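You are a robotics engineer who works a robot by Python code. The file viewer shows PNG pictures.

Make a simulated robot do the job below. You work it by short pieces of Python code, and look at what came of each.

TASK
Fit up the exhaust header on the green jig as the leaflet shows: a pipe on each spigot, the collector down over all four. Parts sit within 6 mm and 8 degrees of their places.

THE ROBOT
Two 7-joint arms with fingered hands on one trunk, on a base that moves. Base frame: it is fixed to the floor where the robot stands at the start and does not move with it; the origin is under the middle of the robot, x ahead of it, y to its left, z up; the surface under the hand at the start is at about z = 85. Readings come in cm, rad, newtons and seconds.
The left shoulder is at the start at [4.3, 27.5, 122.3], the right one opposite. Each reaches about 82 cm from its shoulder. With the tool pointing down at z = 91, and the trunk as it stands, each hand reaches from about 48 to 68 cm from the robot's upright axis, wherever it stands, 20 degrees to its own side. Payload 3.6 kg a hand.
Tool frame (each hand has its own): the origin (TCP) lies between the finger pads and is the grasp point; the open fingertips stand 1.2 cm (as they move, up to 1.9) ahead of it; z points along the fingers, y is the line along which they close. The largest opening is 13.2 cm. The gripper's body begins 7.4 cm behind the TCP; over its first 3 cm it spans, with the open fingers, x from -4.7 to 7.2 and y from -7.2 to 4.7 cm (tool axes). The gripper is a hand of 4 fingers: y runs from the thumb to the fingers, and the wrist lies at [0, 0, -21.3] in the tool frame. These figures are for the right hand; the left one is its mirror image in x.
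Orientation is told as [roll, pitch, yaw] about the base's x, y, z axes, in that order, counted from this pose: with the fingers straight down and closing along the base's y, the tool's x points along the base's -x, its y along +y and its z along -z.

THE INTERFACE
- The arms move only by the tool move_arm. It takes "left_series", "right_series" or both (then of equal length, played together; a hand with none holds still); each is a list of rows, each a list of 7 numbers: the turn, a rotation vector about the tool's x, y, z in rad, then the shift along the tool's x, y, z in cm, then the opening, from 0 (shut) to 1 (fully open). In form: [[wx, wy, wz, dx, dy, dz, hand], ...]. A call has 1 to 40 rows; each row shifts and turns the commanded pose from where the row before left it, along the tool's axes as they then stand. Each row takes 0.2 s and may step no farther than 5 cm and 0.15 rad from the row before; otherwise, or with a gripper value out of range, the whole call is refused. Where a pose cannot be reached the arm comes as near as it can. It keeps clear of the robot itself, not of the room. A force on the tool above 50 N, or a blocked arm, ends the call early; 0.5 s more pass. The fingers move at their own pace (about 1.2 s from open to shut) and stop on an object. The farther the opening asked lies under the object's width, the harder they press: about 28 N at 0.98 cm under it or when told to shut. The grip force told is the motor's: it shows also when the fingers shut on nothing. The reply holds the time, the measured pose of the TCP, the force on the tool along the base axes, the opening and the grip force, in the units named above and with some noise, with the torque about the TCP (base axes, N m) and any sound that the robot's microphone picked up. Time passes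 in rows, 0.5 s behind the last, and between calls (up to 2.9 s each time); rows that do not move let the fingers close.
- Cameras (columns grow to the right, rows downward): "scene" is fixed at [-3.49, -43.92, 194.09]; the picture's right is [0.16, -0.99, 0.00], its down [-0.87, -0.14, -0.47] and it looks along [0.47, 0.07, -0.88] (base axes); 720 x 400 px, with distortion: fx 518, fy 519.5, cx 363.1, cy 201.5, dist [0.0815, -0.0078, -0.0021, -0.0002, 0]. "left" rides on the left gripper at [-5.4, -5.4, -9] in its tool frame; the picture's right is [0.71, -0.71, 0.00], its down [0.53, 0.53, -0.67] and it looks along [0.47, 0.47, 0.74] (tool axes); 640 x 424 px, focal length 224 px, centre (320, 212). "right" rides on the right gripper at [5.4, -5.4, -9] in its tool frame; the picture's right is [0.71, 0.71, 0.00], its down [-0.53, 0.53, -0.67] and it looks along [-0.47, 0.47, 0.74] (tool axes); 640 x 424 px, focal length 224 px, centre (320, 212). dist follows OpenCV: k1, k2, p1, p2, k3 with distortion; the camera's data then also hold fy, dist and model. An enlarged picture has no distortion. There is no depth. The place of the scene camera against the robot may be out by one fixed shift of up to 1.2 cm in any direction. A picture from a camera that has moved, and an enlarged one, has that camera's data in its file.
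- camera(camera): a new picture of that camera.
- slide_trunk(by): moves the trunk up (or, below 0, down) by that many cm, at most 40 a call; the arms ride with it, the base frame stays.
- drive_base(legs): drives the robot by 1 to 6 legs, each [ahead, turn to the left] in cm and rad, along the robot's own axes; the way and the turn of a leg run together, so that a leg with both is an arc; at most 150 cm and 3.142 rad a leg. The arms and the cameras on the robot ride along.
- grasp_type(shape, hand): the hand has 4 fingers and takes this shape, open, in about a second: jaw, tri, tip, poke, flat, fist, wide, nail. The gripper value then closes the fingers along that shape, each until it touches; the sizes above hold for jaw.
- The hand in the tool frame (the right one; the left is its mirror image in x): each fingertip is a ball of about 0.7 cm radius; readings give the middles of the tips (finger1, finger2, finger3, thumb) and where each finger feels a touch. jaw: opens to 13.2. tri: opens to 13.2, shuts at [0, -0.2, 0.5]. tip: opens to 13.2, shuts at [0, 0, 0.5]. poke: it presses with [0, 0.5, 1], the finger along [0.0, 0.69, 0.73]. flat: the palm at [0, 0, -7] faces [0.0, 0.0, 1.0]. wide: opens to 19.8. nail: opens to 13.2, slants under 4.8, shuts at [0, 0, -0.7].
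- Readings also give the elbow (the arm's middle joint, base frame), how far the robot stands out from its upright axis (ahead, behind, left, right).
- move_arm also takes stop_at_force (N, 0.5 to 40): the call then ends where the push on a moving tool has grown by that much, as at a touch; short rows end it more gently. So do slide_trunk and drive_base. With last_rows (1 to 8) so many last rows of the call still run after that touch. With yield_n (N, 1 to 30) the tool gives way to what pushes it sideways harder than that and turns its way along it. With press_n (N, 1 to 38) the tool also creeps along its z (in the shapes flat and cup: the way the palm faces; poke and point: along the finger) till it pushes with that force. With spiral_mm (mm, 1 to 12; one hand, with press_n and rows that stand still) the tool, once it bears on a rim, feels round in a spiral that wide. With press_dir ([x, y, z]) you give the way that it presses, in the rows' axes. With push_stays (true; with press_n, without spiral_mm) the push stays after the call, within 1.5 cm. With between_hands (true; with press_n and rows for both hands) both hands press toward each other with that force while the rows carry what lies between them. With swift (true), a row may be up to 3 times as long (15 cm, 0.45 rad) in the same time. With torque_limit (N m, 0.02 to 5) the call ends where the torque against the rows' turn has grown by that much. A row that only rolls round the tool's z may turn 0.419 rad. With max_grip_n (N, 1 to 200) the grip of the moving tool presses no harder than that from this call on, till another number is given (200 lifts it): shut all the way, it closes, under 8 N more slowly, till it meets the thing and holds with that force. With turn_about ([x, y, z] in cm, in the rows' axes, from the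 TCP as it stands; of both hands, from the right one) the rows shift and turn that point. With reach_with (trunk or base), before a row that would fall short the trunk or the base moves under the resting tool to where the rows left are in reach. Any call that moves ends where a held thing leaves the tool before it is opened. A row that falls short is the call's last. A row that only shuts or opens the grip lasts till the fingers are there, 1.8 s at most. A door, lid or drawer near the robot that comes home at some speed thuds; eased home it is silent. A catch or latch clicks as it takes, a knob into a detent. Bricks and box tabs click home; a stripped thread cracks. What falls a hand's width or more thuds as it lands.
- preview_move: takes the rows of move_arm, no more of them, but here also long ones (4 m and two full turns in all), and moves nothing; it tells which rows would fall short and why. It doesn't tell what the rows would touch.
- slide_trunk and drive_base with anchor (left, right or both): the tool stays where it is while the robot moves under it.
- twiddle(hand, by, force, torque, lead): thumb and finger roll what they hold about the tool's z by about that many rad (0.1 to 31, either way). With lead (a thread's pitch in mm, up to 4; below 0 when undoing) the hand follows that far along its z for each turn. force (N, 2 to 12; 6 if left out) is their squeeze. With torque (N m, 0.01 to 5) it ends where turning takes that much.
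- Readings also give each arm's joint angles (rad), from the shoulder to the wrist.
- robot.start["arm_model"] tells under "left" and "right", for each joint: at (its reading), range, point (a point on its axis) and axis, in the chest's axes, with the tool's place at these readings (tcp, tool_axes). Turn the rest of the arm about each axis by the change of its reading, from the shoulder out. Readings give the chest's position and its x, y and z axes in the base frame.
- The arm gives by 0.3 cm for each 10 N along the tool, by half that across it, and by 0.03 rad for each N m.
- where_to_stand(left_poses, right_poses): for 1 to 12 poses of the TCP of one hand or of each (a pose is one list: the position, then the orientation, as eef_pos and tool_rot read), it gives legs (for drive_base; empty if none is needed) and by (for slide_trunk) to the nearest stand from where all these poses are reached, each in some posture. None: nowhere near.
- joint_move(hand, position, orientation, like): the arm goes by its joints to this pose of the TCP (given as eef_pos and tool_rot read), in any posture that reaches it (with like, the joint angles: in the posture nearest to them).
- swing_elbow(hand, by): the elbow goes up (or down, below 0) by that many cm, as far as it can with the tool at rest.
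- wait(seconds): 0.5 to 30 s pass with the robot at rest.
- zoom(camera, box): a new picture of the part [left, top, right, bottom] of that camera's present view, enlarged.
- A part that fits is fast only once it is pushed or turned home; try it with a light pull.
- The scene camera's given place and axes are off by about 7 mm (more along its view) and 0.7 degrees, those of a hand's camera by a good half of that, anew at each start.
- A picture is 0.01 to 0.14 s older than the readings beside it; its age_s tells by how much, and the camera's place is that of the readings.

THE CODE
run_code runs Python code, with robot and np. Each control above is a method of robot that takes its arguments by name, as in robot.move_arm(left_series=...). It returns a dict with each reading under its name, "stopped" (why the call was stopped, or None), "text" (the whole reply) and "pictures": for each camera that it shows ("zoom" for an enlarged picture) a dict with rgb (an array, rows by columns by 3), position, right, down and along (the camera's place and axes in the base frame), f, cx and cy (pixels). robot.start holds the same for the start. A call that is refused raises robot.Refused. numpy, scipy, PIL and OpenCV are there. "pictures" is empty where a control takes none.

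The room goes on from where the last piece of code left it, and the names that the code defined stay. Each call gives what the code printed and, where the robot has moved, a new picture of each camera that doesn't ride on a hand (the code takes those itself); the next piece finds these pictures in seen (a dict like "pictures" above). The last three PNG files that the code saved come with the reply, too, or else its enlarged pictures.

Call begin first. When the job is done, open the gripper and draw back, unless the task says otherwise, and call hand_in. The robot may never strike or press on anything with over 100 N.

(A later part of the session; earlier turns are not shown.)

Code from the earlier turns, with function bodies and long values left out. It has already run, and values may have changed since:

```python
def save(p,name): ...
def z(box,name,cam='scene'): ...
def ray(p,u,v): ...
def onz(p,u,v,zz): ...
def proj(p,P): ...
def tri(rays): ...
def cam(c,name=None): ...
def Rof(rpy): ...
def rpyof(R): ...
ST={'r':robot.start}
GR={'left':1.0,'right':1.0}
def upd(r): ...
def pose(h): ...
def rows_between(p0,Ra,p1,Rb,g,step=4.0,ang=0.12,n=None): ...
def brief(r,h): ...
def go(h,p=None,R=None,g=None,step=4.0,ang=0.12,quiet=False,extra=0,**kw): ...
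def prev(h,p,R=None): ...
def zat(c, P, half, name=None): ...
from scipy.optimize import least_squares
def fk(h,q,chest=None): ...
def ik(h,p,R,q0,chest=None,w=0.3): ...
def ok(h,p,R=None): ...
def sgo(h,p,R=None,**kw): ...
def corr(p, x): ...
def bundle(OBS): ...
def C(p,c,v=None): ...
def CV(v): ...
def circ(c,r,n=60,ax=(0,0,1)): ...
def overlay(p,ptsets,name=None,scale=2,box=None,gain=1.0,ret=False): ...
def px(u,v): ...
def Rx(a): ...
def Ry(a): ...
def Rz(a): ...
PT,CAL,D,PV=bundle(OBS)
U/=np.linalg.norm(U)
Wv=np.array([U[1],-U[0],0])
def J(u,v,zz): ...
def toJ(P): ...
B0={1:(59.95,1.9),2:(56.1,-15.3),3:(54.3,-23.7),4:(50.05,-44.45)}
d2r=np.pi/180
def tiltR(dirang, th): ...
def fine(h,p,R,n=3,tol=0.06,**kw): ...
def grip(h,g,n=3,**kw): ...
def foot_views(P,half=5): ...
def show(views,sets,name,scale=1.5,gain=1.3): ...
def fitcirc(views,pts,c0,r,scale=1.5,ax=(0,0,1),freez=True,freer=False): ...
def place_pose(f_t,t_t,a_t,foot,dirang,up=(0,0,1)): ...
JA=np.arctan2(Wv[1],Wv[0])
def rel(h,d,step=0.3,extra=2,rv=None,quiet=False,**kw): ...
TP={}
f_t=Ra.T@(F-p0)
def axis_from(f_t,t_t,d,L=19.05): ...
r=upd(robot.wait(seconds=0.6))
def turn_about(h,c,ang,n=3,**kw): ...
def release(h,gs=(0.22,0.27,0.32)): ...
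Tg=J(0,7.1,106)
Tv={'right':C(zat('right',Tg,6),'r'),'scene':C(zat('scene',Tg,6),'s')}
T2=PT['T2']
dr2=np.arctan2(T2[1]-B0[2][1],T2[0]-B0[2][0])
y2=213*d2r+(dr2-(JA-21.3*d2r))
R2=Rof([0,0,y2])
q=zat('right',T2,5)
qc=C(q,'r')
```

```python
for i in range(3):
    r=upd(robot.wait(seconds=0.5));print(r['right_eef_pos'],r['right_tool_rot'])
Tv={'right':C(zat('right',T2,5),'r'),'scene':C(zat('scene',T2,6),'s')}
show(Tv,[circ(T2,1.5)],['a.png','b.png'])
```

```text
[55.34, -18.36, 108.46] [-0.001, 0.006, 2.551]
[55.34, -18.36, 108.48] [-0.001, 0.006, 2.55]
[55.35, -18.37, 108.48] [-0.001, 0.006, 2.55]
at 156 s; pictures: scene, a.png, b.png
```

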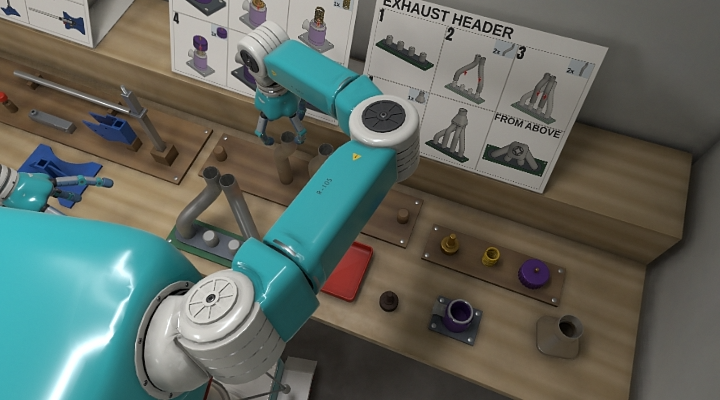

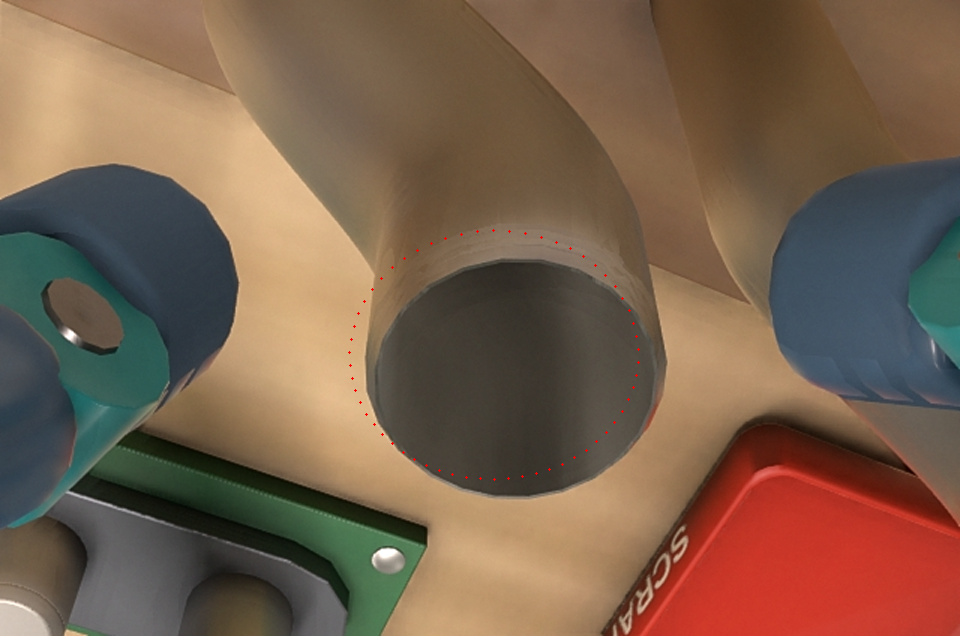

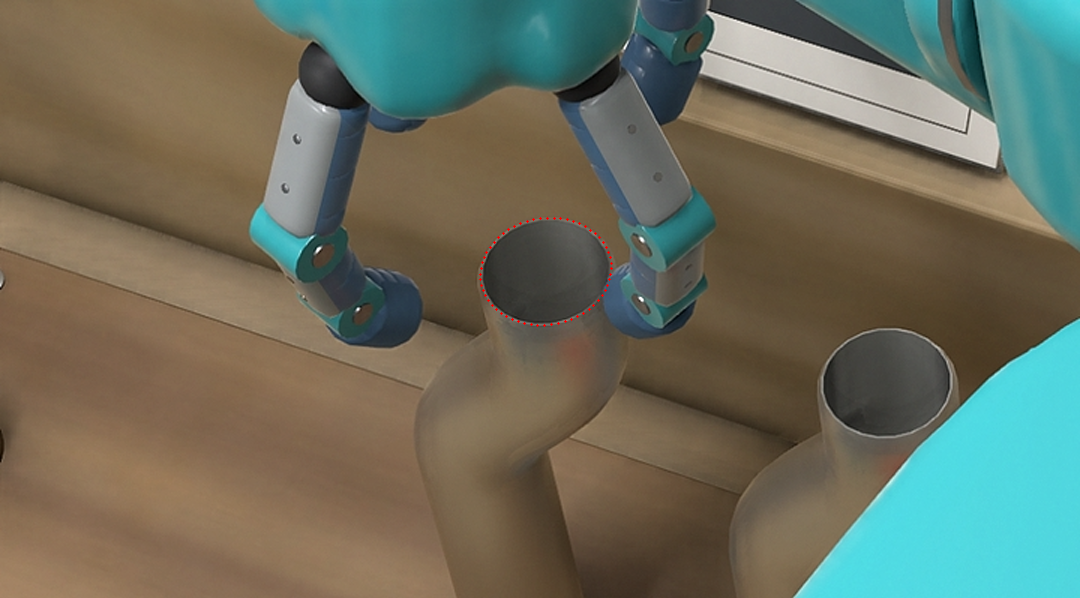

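```python
T2r=fitcirc(Tv,{'right':[(375,380),(515,258),(658,370),(510,496),(415,295),(618,455),(618,295),(410,457)]},T2,1.47,freez=False)
G2=T2r+[0,0,-0.55]
r=go('right',G2,R2,step=1.0,stop_at_force=5)
r=grip('right',0.0,n=5,max_grip_n=22);print(r.get('right_touch'))
rel('right',[0,0,1.5],step=0.4,stop_at_force=10)
r=rel('right',[0,0,7.0],step=0.8,stop_at_force=10,extra=3)
print(r['right_fingertips'],r.get('right_touch'))
cam('right','a.png')
```

```text
fit [ 55.31 -18.73 104.98   1.47] J [ -8.36  20.91 104.98] res [ 0.7 -0.1  1.9  0.3  0.4 -0.5 -0.4  0.4]
right t 157.9 pos [ 55.42 -18.7  104.33] rot [ 0.005 -0.004  2.551] F [-0.3, 0.1, 0.0] M [0.0, -0.03, 0.03] w 6.29 gf 0.0 stop None
right t 160.7 pos [ 55.4  -18.71 104.34] rot [ 5.000e-03 -2.000e-03  2.551e+00] F [0.4, 0.5, 0.2] M [-0.03, -0.04, 0.01] w 2.78 gf 22.2 stop None
[[2.2, 0.03, 0.51], [-0.05, 2.14, 0.56], [-1.85, -0.04, 0.44], [-0.03, -1.78, 0.32]]
[[1.7, 0.09, 0.48], [0.05, 1.73, 0.45], [-1.31, 0.05, 0.53], [0.02, -1.44, 0.35]]
right t 163.2 pos [ 55.5  -18.71 105.86] rot [ 5.000e-03 -2.000e-03  2.551e+00] F [-0.9, -0.2, -2.2] M [-0.04, -0.01, 0.04] w 2.78 gf 22.4 stop None
   meanF [-0.1, 0.01, -2.07]
right t 167.1 pos [ 55.54 -18.74 112.69] rot [ 5.000e-03 -2.000e-03  2.551e+00] F [-0.2, -0.6, -2.0] M [-0.05, 0.0, 0.0] w 2.66 gf 21.7 stop None
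   meanF [-0.05, 0.04, -2.15]
[[2.2, 0.03, 0.51], [-0.05, 2.14, 0.56], [-1.77, 0.01, 0.5], [-0.03, -1.83, 0.5]] [[1.74, 0.1, 0.55], [0.06, 1.69, 0.47], [-1.3, 0.09, 0.47], [0.12, -1.36, 0.56]]
at 167 s; pictures: scene, a.png
```

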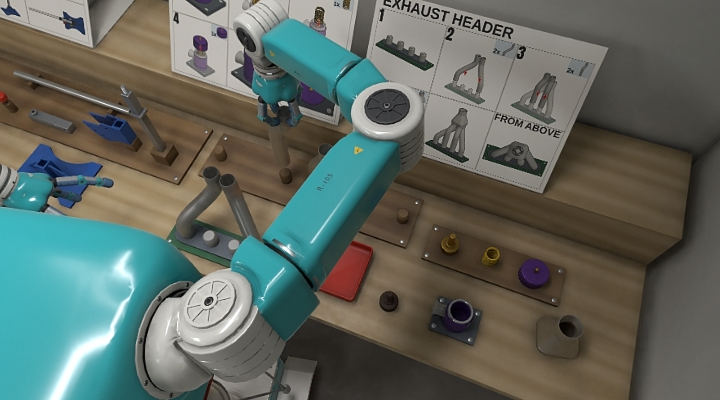

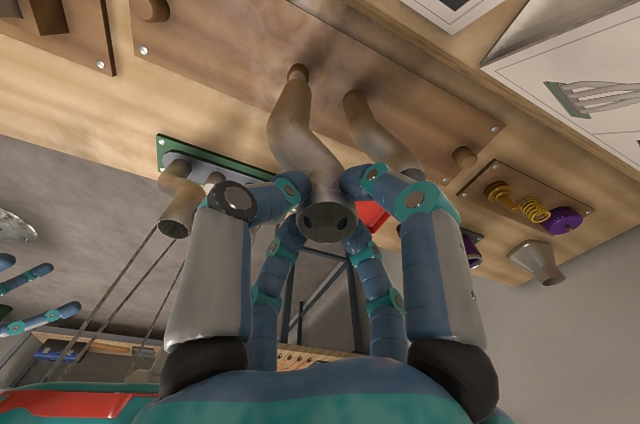

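```python
Rp=Rof([0,0,213*d2r])
sgo('right',[53,-17,128],None,step=3,quiet=True)
sgo('right',J(1.85,2.7,128),Rp,step=2.5,ang=0.08)
r=sgo('right',J(1.85,2.7,112.5),Rp,step=1.5,stop_at_force=4,extra=2)
p0,Ra=pose('right')
Fp=J(3,-0.25,94.1)
Fv={c:C(zat(c,Fp+[0,0,-1],5),c) for c in ('left','right','scene')}
show(Fv,[circ(Fp,1.6),circ(J(3,0,90.4),1.17)],['a.png','b.png','c.png'])
```

```text
right t 172.3 pos [ 39.32  -4.97 128.17] rot [ 2.000e-03  2.000e-03 -2.561e+00] F [0.7, -0.3, -2.9] M [0.01, -0.03, 0.02] w 2.66 gf 21.9 stop None
right t 179.4 pos [ 39.79  -4.97 112.54] rot [ 2.000e-03  2.000e-03 -2.562e+00] F [-0.4, -1.1, -2.1] M [-0.02, -0.04, -0.02] w 2.65 gf 22.0 stop None
at 179 s; pictures: scene, a.png, b.png, c.png
```

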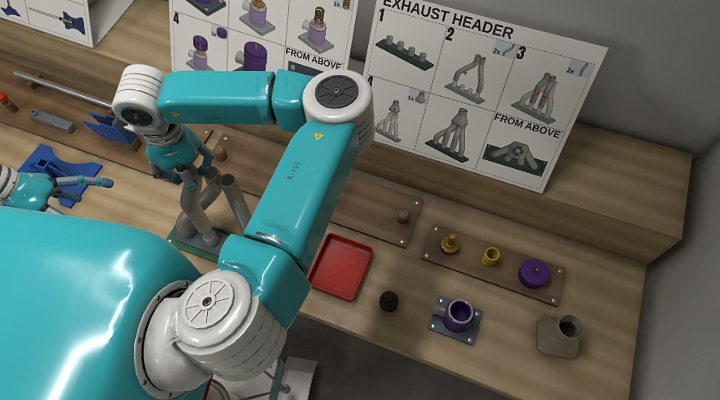

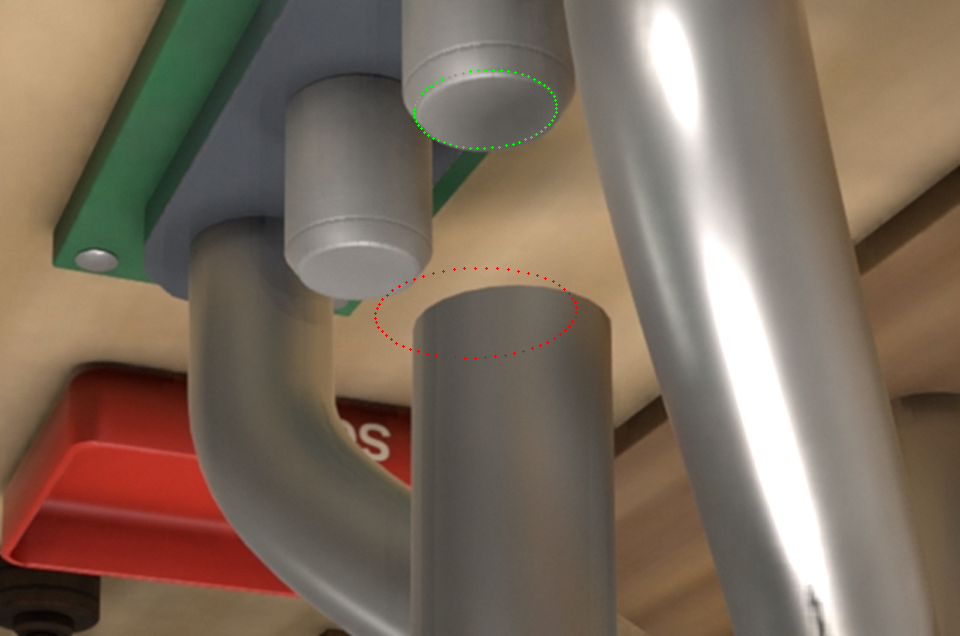

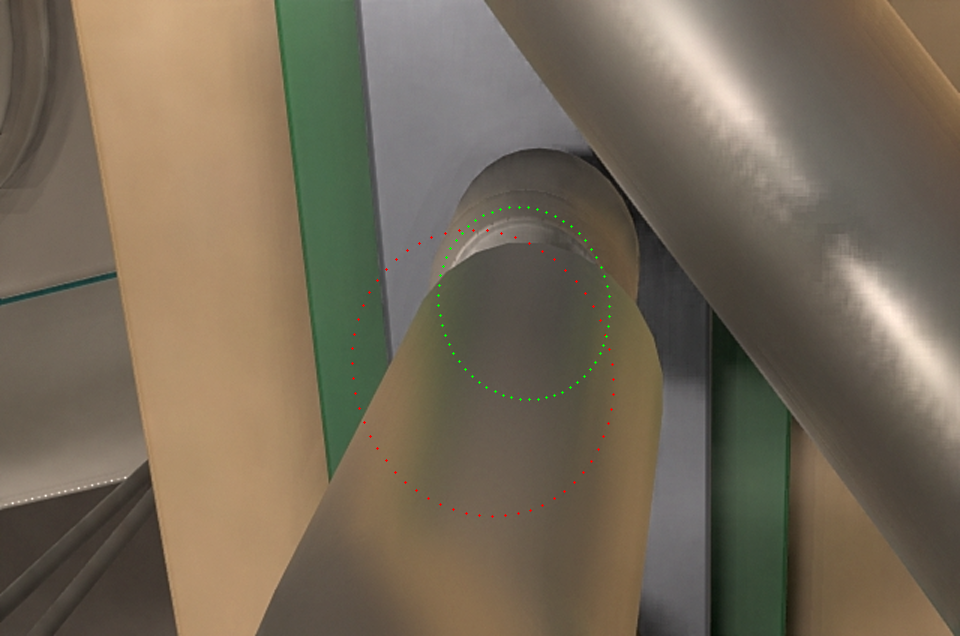

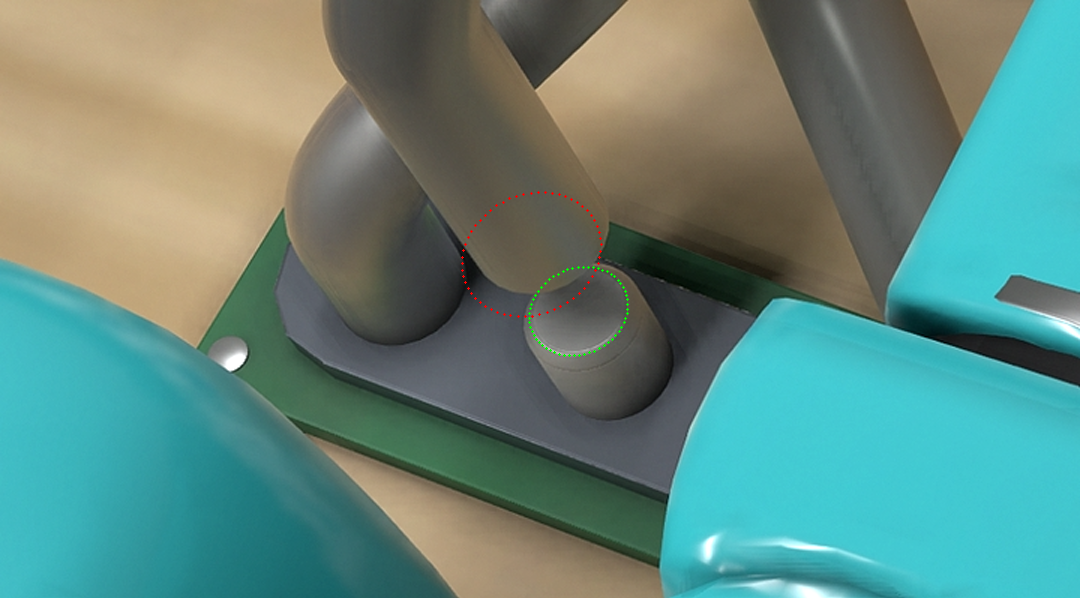

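```python
def fitcyl(views,rim,sil,c0,r=1.6,scale=1.5):
    def f(x):
        c=x[:3];ax=np.array([x[3],x[4],1.]);ax/=np.linalg.norm(ax);out=[]
        for k,P in rim.items():
            uv=proj(views[k],circ(c,r,720,ax));sc=np.linalg.norm(views[k]['position']-c)/views[k]['f']
            for a in P:
                a=(np.array(a)+0.5)/scale-0.5
                i=np.argmin(np.linalg.norm(uv-a,axis=1))
                t=uv[(i+1)%720]-uv[i-1];t/=np.linalg.norm(t)
                out.append(sc*(t[0]*(a-uv[i])[1]-t[1]*(a-uv[i])[0]))
        for k,P in sil.items():
            for a in P:
                a=(np.array(a)+0.5)/scale-0.5;o,d=ray(views[k],*a);n=np.cross(d,ax);n/=np.linalg.norm(n)
                out.append(abs((c-o)@n)-r)
        return np.array(out)
    s=least_squares(f,np.r_[c0,0.001,0.001],x_scale=[1,1,1,.1,.1],jac='3-point')
    ax=np.array([s.x[3],s.x[4],1.]);ax/=np.linalg.norm(ax)
    print('J',np.round(toJ(s.x[:3]),2),'tilt u,v deg',round(ax@U/d2r,2),round(ax@Wv/d2r,2),'res',np.round(s.fun,2))
    return s.x[:3],ax
F,ax=fitcyl(Fv,{'left':[(414,330),(450,297),(515,285),(580,294),(610,322)],'right':[(450,270),(520,242),(580,255),(630,295),(660,360)],'scene':[(485,275),(530,293),(580,278),(607,235)]},
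 {'left':[(412,400),(411,630),(612,400),(617,630)],'scene':[(355,95),(465,247),(500,30),(598,192)],'right':[(390,365),(275,590),(660,440),(640,620)]},Fp)
p0,Ra=pose('right');f_t=Ra.T@(F-p0);a_t=Ra.T@ax
q=C(zat('right',p0+[0,0,0.9],4),'r');t_t=np.array([0.15,0.12,-0.7])
overlay(q,[circ(p0+Ra@t_t,1.47)],'a.png',scale=1.5)
w=t_t-f_t;print(f_t,a_t,w@a_t,np.linalg.norm(w-(w@a_t)*a_t))
```

```text
J [ 2.96  0.35 94.3 ] tilt u,v deg 0.88 -0.58 res [-0.08 -0.01  0.01  0.04  0.04 -0.08 -0.07 -0.04  0.    0.03  0.08  0.04
  0.03 -0.08 -0.04  0.    0.02 -0.03  0.1   0.06 -0.03 -0.12 -0.06 -0.08
  0.04  0.03]
[-1.02952714 -2.58601681 18.23123961] [ 0.00582571 -0.01600505 -0.99985494] 18.892055087325005 3.1931017948205302
at 179 s; pictures: a.png
```

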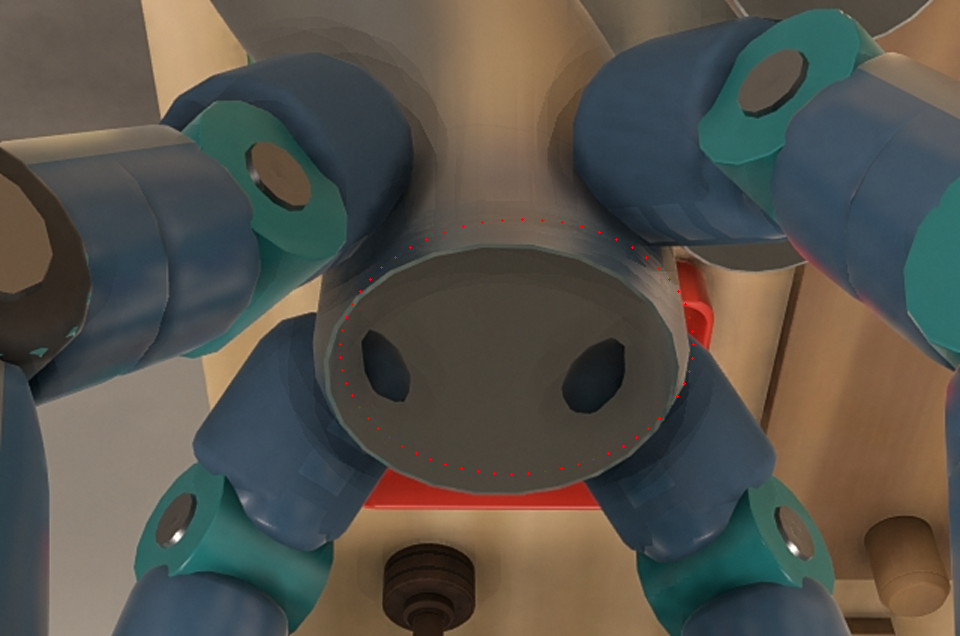

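```python
t_t=np.array([0.08,0.05,-0.95])
dir2=JA-20.5*d2r
p,R=place_pose(f_t,t_t,a_t,J(3,0,91.2),dir2);print(p,rpyof(R),toJ(p+R@t_t))
go('right',p,R,step=0.8,ang=0.03,stop_at_force=4,extra=2)
p0,Ra=pose('right');Fp=p0+Ra@f_t;print(toJ(Fp))
Fv={c:C(zat(c,Fp,5),c) for c in ('left','right','scene')}
show(Fv,[circ(J(3,0,Fp[2]),1.6),circ(J(3,0,87.05),1.42)],['a.png','b.png','c.png'])
```

```text
[ 39.7540604   -4.93307564 109.39320338] [-0.016006    0.00582574 -2.46572679] [  1.91179439   2.91053812 110.34273138]
right t 181.6 pos [ 39.65  -4.85 109.54] rot [-0.014  0.005 -2.47 ] F [-0.1, -0.5, -2.0] M [-0.03, -0.04, 0.04] w 2.68 gf 21.9 stop None
[ 3.03677606 -0.09572381 91.34182987]
at 182 s; pictures: scene, a.png, b.png, c.png
```

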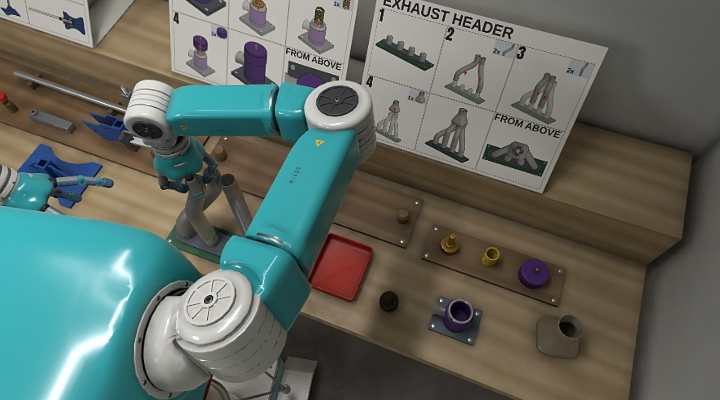

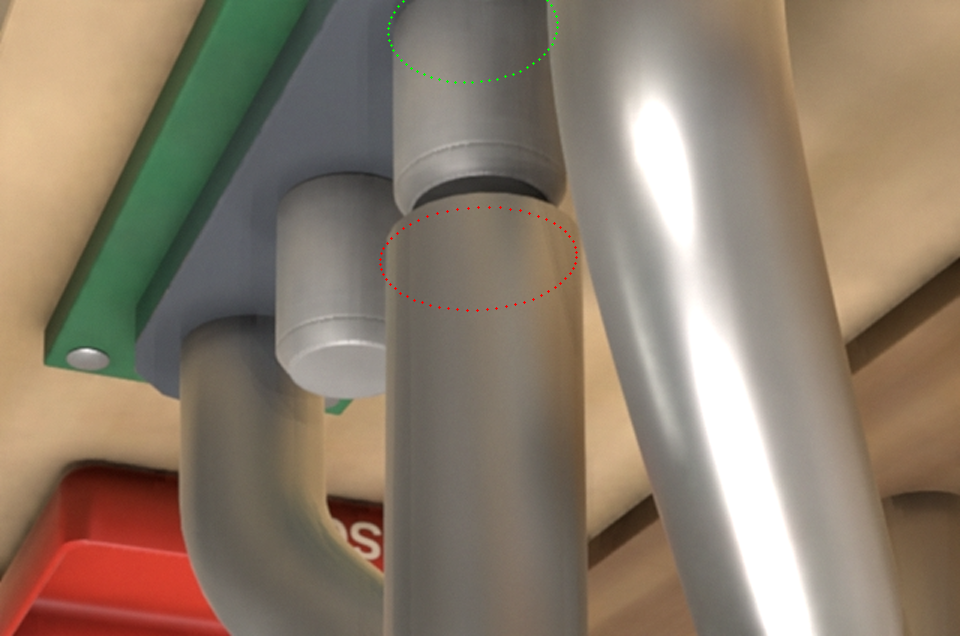

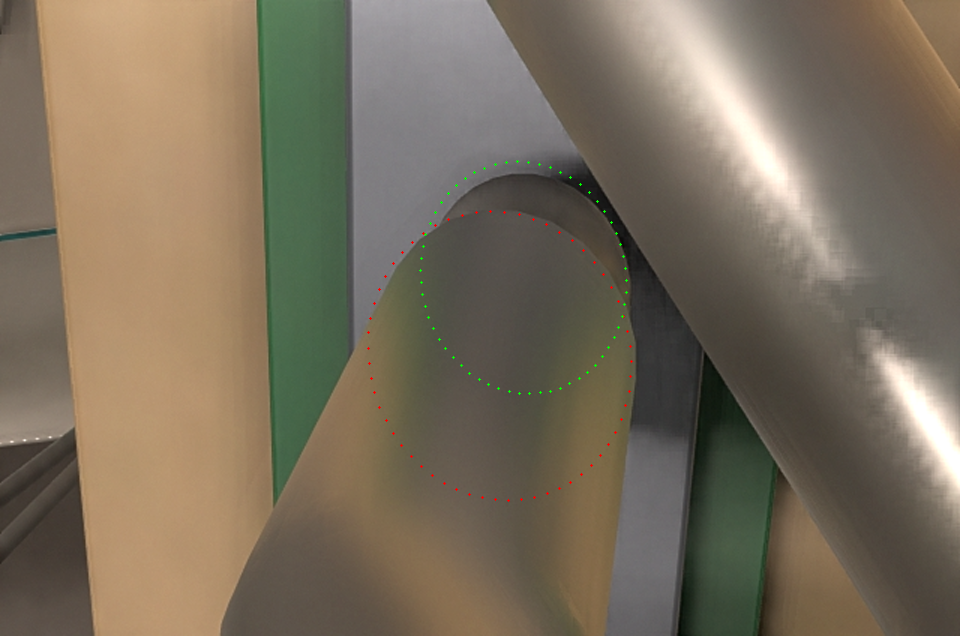

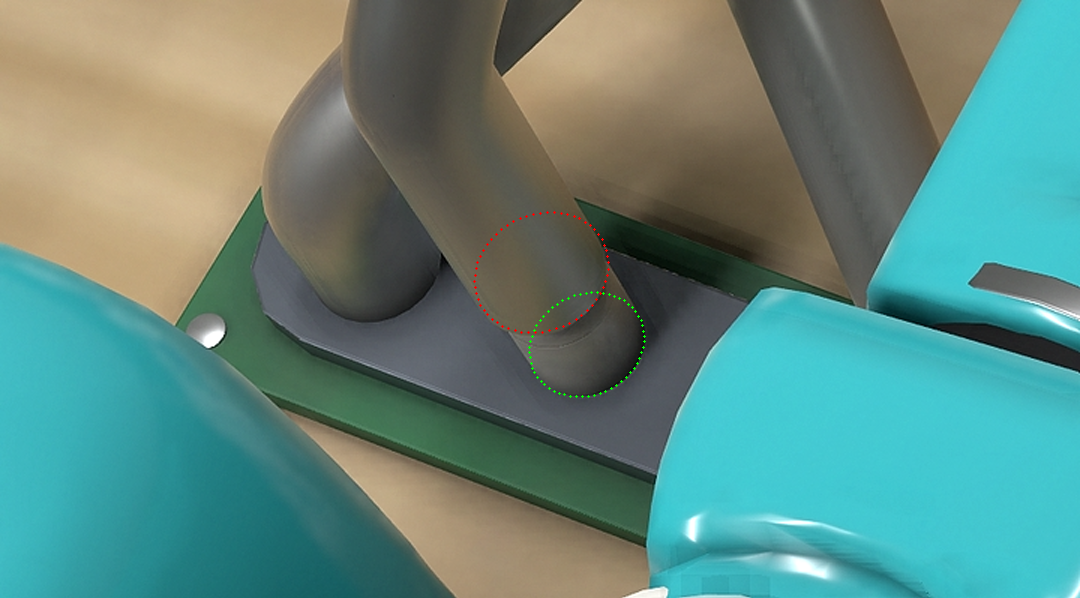

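```python
for dz in (1.2,1.0,1.0):
    r=rel('right',[0,0,-dz],step=0.2,extra=3,stop_at_force=4)
    p0,Ra=pose('right');print('   foot',np.round(toJ(p0+Ra@f_t),2))
    if r['stopped']:break
print(r['right_fingertips'],r.get('right_touch'))
zat('left',J(3,0,88.5),5,'a.png');zat('scene',J(0,5,106),6,'b.png');zat('right',J(0,5,106),8,'c.png')
```

```text
right t 184.1 pos [ 39.62  -4.94 108.07] rot [-0.014  0.005 -2.47 ] F [-0.3, 0.5, -2.2] M [-0.02, 0.0, 0.0] w 2.68 gf 22.0 stop None
   meanF [-0.26, -0.09, -2.31]
   foot [ 2.94 -0.11 89.87]
right t 186.2 pos [ 39.66  -4.92 107.27] rot [-0.012  0.008 -2.47 ] F [0.4, -0.8, -2.9] M [-0.05, -0.02, 0.02] w 2.68 gf 22.1 stop None
   meanF [0.21, -0.37, -2.12]
   foot [ 2.990e+00 -1.000e-02  8.906e+01]
right t 188.3 pos [ 39.54  -4.76 106.01] rot [-0.012  0.008 -2.47 ] F [-0.7, -0.8, -2.3] M [-0.08, -0.03, 0.0] w 2.73 gf 22.2 stop None
   meanF [-0.01, -0.47, -2.22]
   foot [ 3.12 -0.16 87.8 ]
[[2.01, -0.01, 0.32], [-0.05, 2.14, 0.56], [-1.77, 0.01, 0.5], [-0.03, -1.83, 0.5]] [[1.75, 0.16, 0.42], [0.1, 1.73, 0.48], [-1.43, 0.11, 0.51], [0.07, -1.5, 0.43]]
at 188 s; pictures: scene, a.png, b.png, c.png
```

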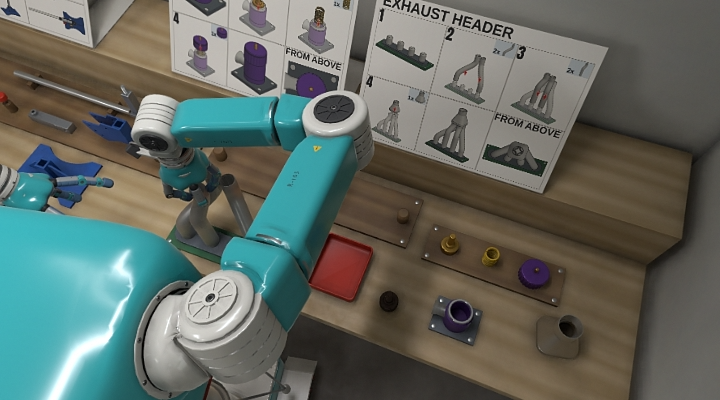

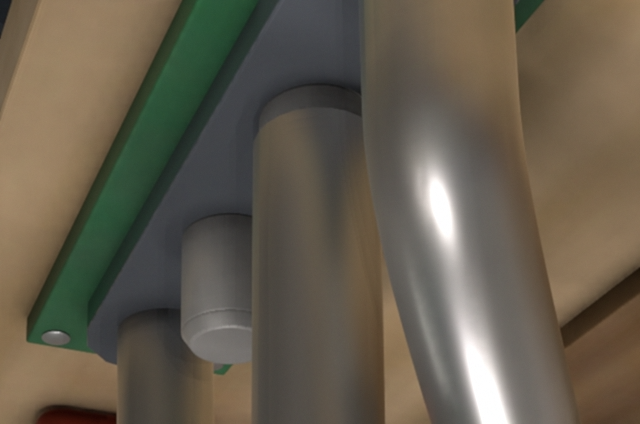

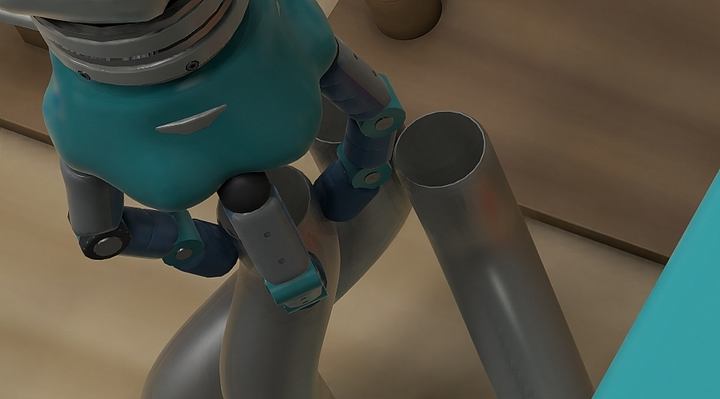

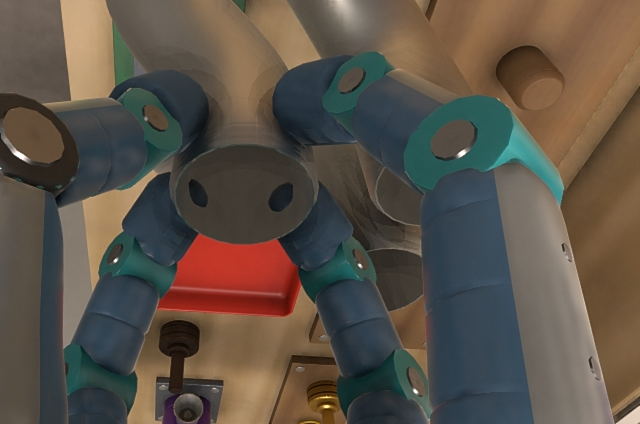

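```python
r=rel('right',[0,0,-0.3],step=0.15,extra=2,stop_at_force=3)
release('right',(0.22,0.25,0.28))
rel('right',[0,0,3],step=0.5,stop_at_force=4)
GR['right']=0.7
rel('right',[0,0,3],step=1.0)
Tg=J(0,4.8,106)
Tv={'right':C(zat('right',Tg,7),'r'),'scene':C(zat('scene',Tg,6),'s')}
NOM=[J(1.85,6.65,106.1),J(1.85,2.95,106.1),J(-1.85,2.95,106.1),J(-1.85,6.65,106.1)]
show(Tv,[circ(n,1.47) for n in NOM],['a.png','b.png','c.png'])
zat('left',J(3,0,88.5),5,'c.png')
```

```text
right t 189.6 pos [ 39.73  -4.84 105.86] rot [-0.012  0.008 -2.47 ] F [0.9, -0.6, -2.2] M [-0.06, -0.05, -0.01] w 2.74 gf 22.3 stop None
   meanF [0.13, -0.22, -2.18]
right t 192.2 pos [ 39.69  -4.87 105.86] rot [-0.014  0.006 -2.47 ] F [0.1, 0.1, 0.1] M [-0.03, -0.01, 0.04] w 3.59 gf 0.1 stop None
[[2.46, -0.02, 0.46], [-0.05, 2.49, 0.55], [-2.33, -0.06, 0.53], [-0.02, -2.31, 0.55]] None
right t 194.0 pos [ 39.62  -4.91 108.97] rot [-0.014  0.008 -2.47 ] F [0.4, -0.9, -1.4] M [0.0, -0.01, -0.04] w 3.79 gf 0.1 stop None
   meanF [-0.12, 0.4, 0.1]
right t 195.3 pos [ 39.64  -4.88 112.  ] rot [-0.014  0.006 -2.47 ] F [0.1, -0.1, -0.9] M [0.02, 0.01, 0.03] w 9.21 gf 0.0 stop None
   meanF [0.21, 0.09, -0.19]
at 195 s; pictures: scene, a.png, b.png, c.png
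```

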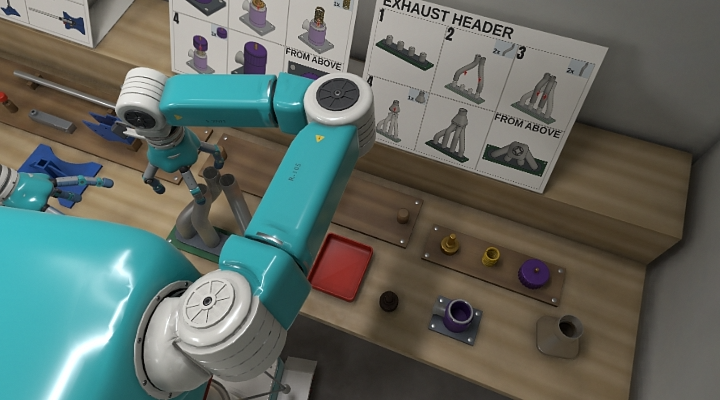

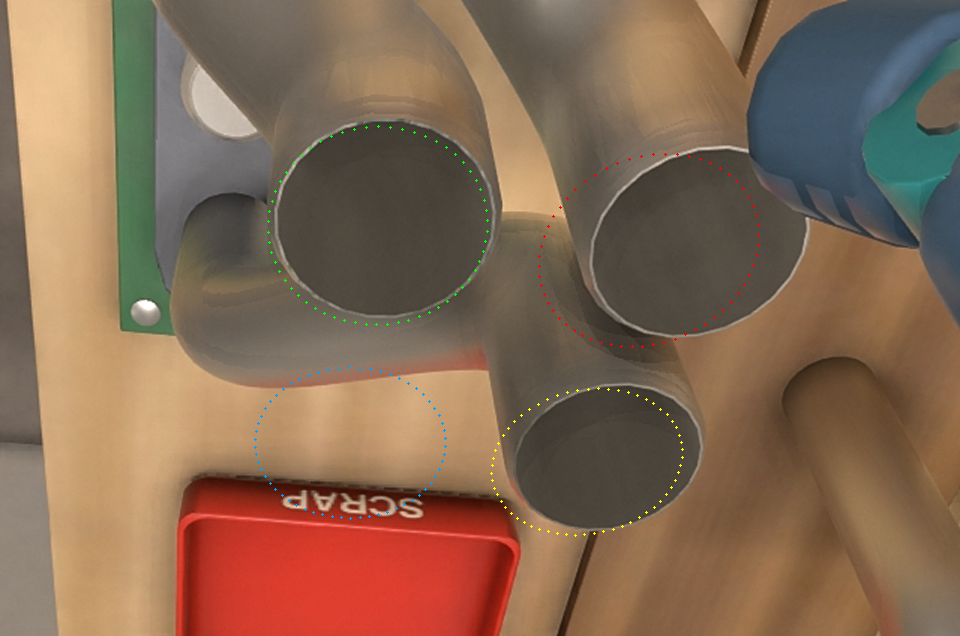

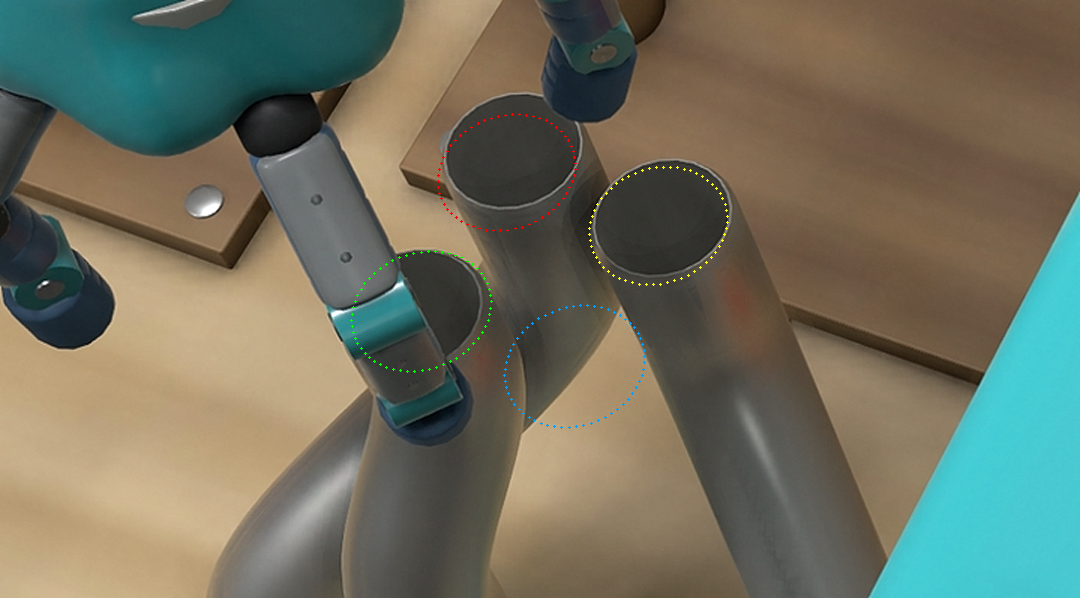

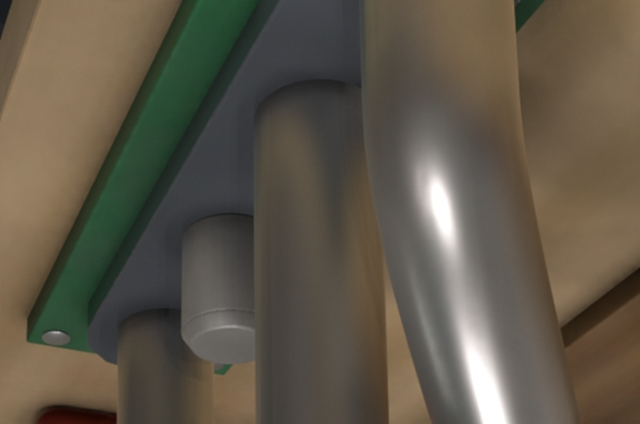

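```python
T3=PT['T3']
R3=Rof([0,0,193*d2r])
sgo('right',[42,-9,115],[0,0,200*d2r],g=0.48,quiet=True)
sgo('right',[52,-25,113],R3,quiet=True)
sgo('right',T3+[0,0,3.8],R3,step=2.5,extra=2)
Tv={'right':C(zat('right',T3+[0,1,-4],9),'r')}
show(Tv,[circ(T3,1.47),circ([*B0[3],85.9],1.6)],['a.png'],scale=2)
```

```text
right t 198.8 pos [ 53.84 -26.84 108.77] rot [-3.000e-03  2.000e-03 -2.913e+00] F [0.0, -0.4, 0.1] M [-0.01, 0.0, -0.01] w 6.29 gf 0.1 stop None
at 199 s; pictures: scene, a.png
```

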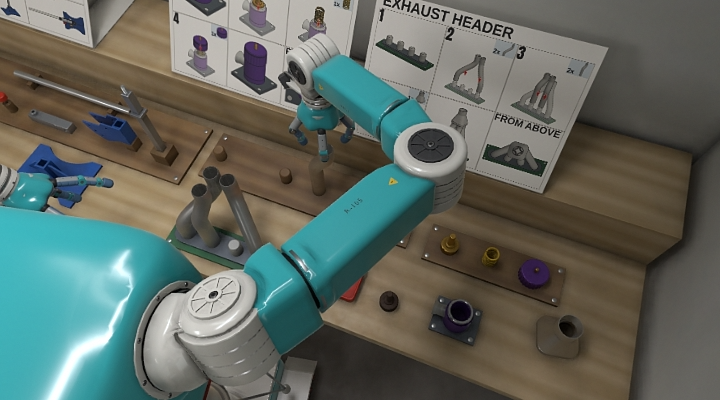

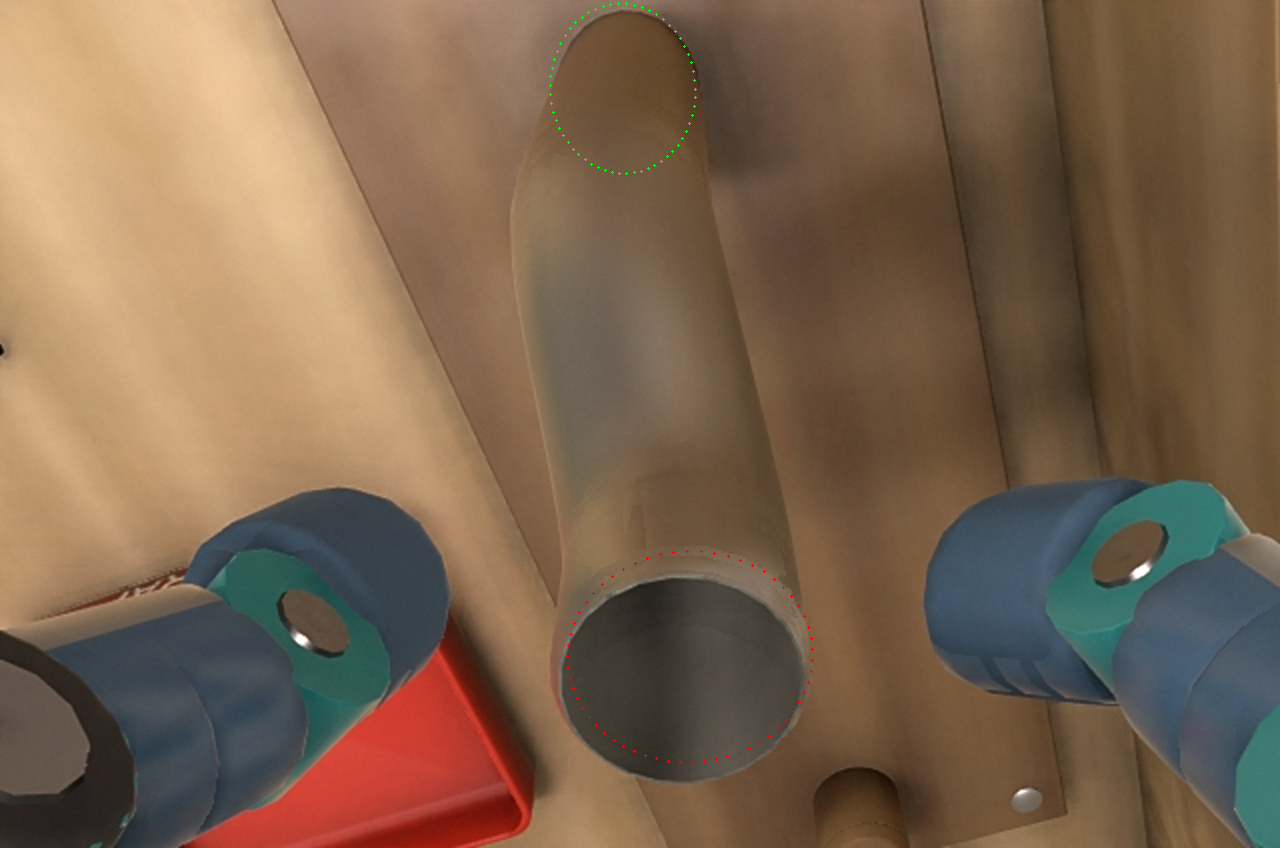

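```python
T3r=fitcirc(Tv,{'right':[(560,685),(682,576),(805,672),(680,783),(595,608),(770,748),(770,607),(598,757)]},[T3[0],T3[1],105.2],1.47,scale=2,freez=False)
B3r=fitcirc(Tv,{'right':[(556,75),(585,25),(628,10),(672,27),(698,70)]},[*B0[3],86.0],1.6,scale=2,freez=False)
dr3=np.arctan2(*(T3r-B3r)[[1,0]]);print(dr3/d2r,np.linalg.norm((T3r-B3r)[:2]))
y3=303*d2r+(dr3-(JA+21*d2r));print(y3/d2r)
R3=Rof([0,0,y3])
G3=T3r+[0,0,-0.6]
r=go('right',G3,R3,step=1.0,stop_at_force=5)
r=grip('right',0.0,n=5,max_grip_n=22);print(r.get('right_touch'))
rel('right',[0,0,1.5],step=0.4,stop_at_force=10)
r=rel('right',[0,0,7.0],step=0.8,stop_at_force=10,extra=3)
print(r['right_fingertips'],r.get('right_touch'))
cam('right','a.png')
```

```text
fit [ 53.7  -26.83 105.2    1.47] J [-16.61  21.02 105.2 ] res [-1.  -0.7 -0.2 -1.  -1.  -1.9 -0.7 -0.4]
fit [ 54.36 -23.85  86.     1.6 ] J [-13.56  21.04  86.  ] res [ 0.6 -0.  -0.4  0.2  0.4]
-102.33820706355947 3.049107881556775
191.70292340008666
right t 201.0 pos [ 53.5  -26.65 104.6 ] rot [ 4.000e-03 -2.000e-03 -2.943e+00] F [0.2, 0.7, -0.2] M [0.01, -0.03, 0.01] w 6.29 gf 0.0 stop None
right t 203.3 pos [ 53.5  -26.67 104.56] rot [ 0.004  0.    -2.943] F [-0.2, -0.4, 0.8] M [-0.01, -0.08, -0.02] w 2.47 gf 15.1 stop None
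[[2.13, -0.05, 0.45], [0.02, 2.27, 0.54], [-1.8, 0.07, 0.47], [-0.04, -1.71, 0.61]]
[[1.73, 0.13, 0.56], [0.07, 1.96, 0.46], [-1.39, 0.06, 0.49], [0.11, -1.29, 0.5]]
right t 205.0 pos [ 53.56 -26.74 106.17] rot [ 0.004  0.    -2.943] F [1.7, 0.9, -2.2] M [-0.03, -0.06, 0.03] w 2.53 gf 22.5 stop None
   meanF [0.67, 0.3, -2.12]
right t 208.9 pos [ 53.64 -26.75 113.28] rot [ 4.000e-03 -2.000e-03 -2.943e+00] F [-0.3, 1.5, -2.7] M [-0.04, 0.01, 0.01] w 2.53 gf 22.2 stop None
   meanF [0.2, -0.25, -2.16]
[[2.13, -0.05, 0.45], [0.02, 2.27, 0.54], [-1.68, -0.11, 0.36], [-0.05, -1.57, 0.47]] [[1.63, 0.12, 0.49], [0.16, 1.9, 0.48], [-1.35, 0.12, 0.37], [0.04, -1.36, 0.53]]
at 209 s; pictures: scene, a.png
```

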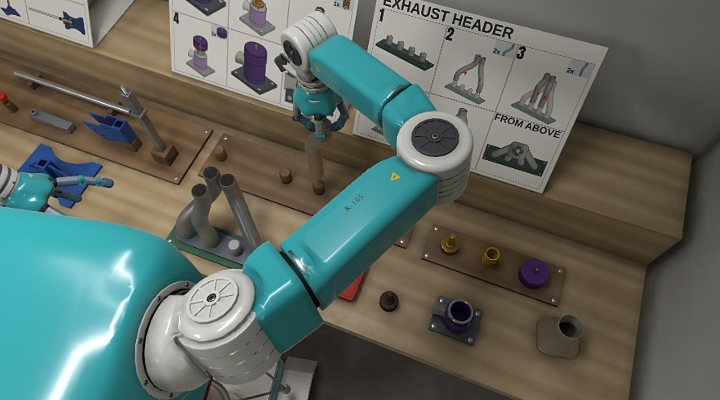

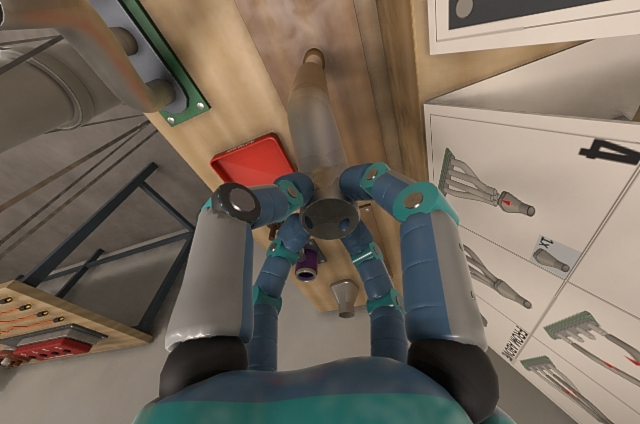

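```python
Rp=Rof([0,0,303*d2r])
sgo('right',[51,-24,128],None,step=3,quiet=True)
sgo('right',J(-2.4,2.6,128),Rp,step=2.5,ang=0.08)
r=sgo('right',J(-2.3,2.6,112.8),Rp,step=1.5,stop_at_force=4,extra=2)
p0,Ra=pose('right')
Fp=J(-3.4,-0.3,94.3)
Fv={c:C(zat(c,Fp+[0,0,0],5),c) for c in ('left','right','scene')}
show(Fv,[circ(Fp,1.6),circ(J(-3,0,90.4),1.17)],['a.png','b.png','c.png'])
print(r['right_joint angles'])
```

```text
right t 216.1 pos [ 38.74  -9.11 128.19] rot [ 0.006  0.003 -0.991] F [-0.5, 0.1, -1.2] M [0.01, -0.06, -0.03] w 2.45 gf 21.7 stop None
right t 223.2 pos [ 38.44  -9.11 112.61] rot [ 0.001 -0.005 -0.993] F [0.5, 0.4, -1.7] M [-0.02, -0.01, 0.0] w 2.47 gf 21.8 stop None
[1.363, 0.679, -1.285, 2.093, -1.674, 1.55, -2.046]
at 223 s; pictures: scene, a.png, b.png, c.png
```

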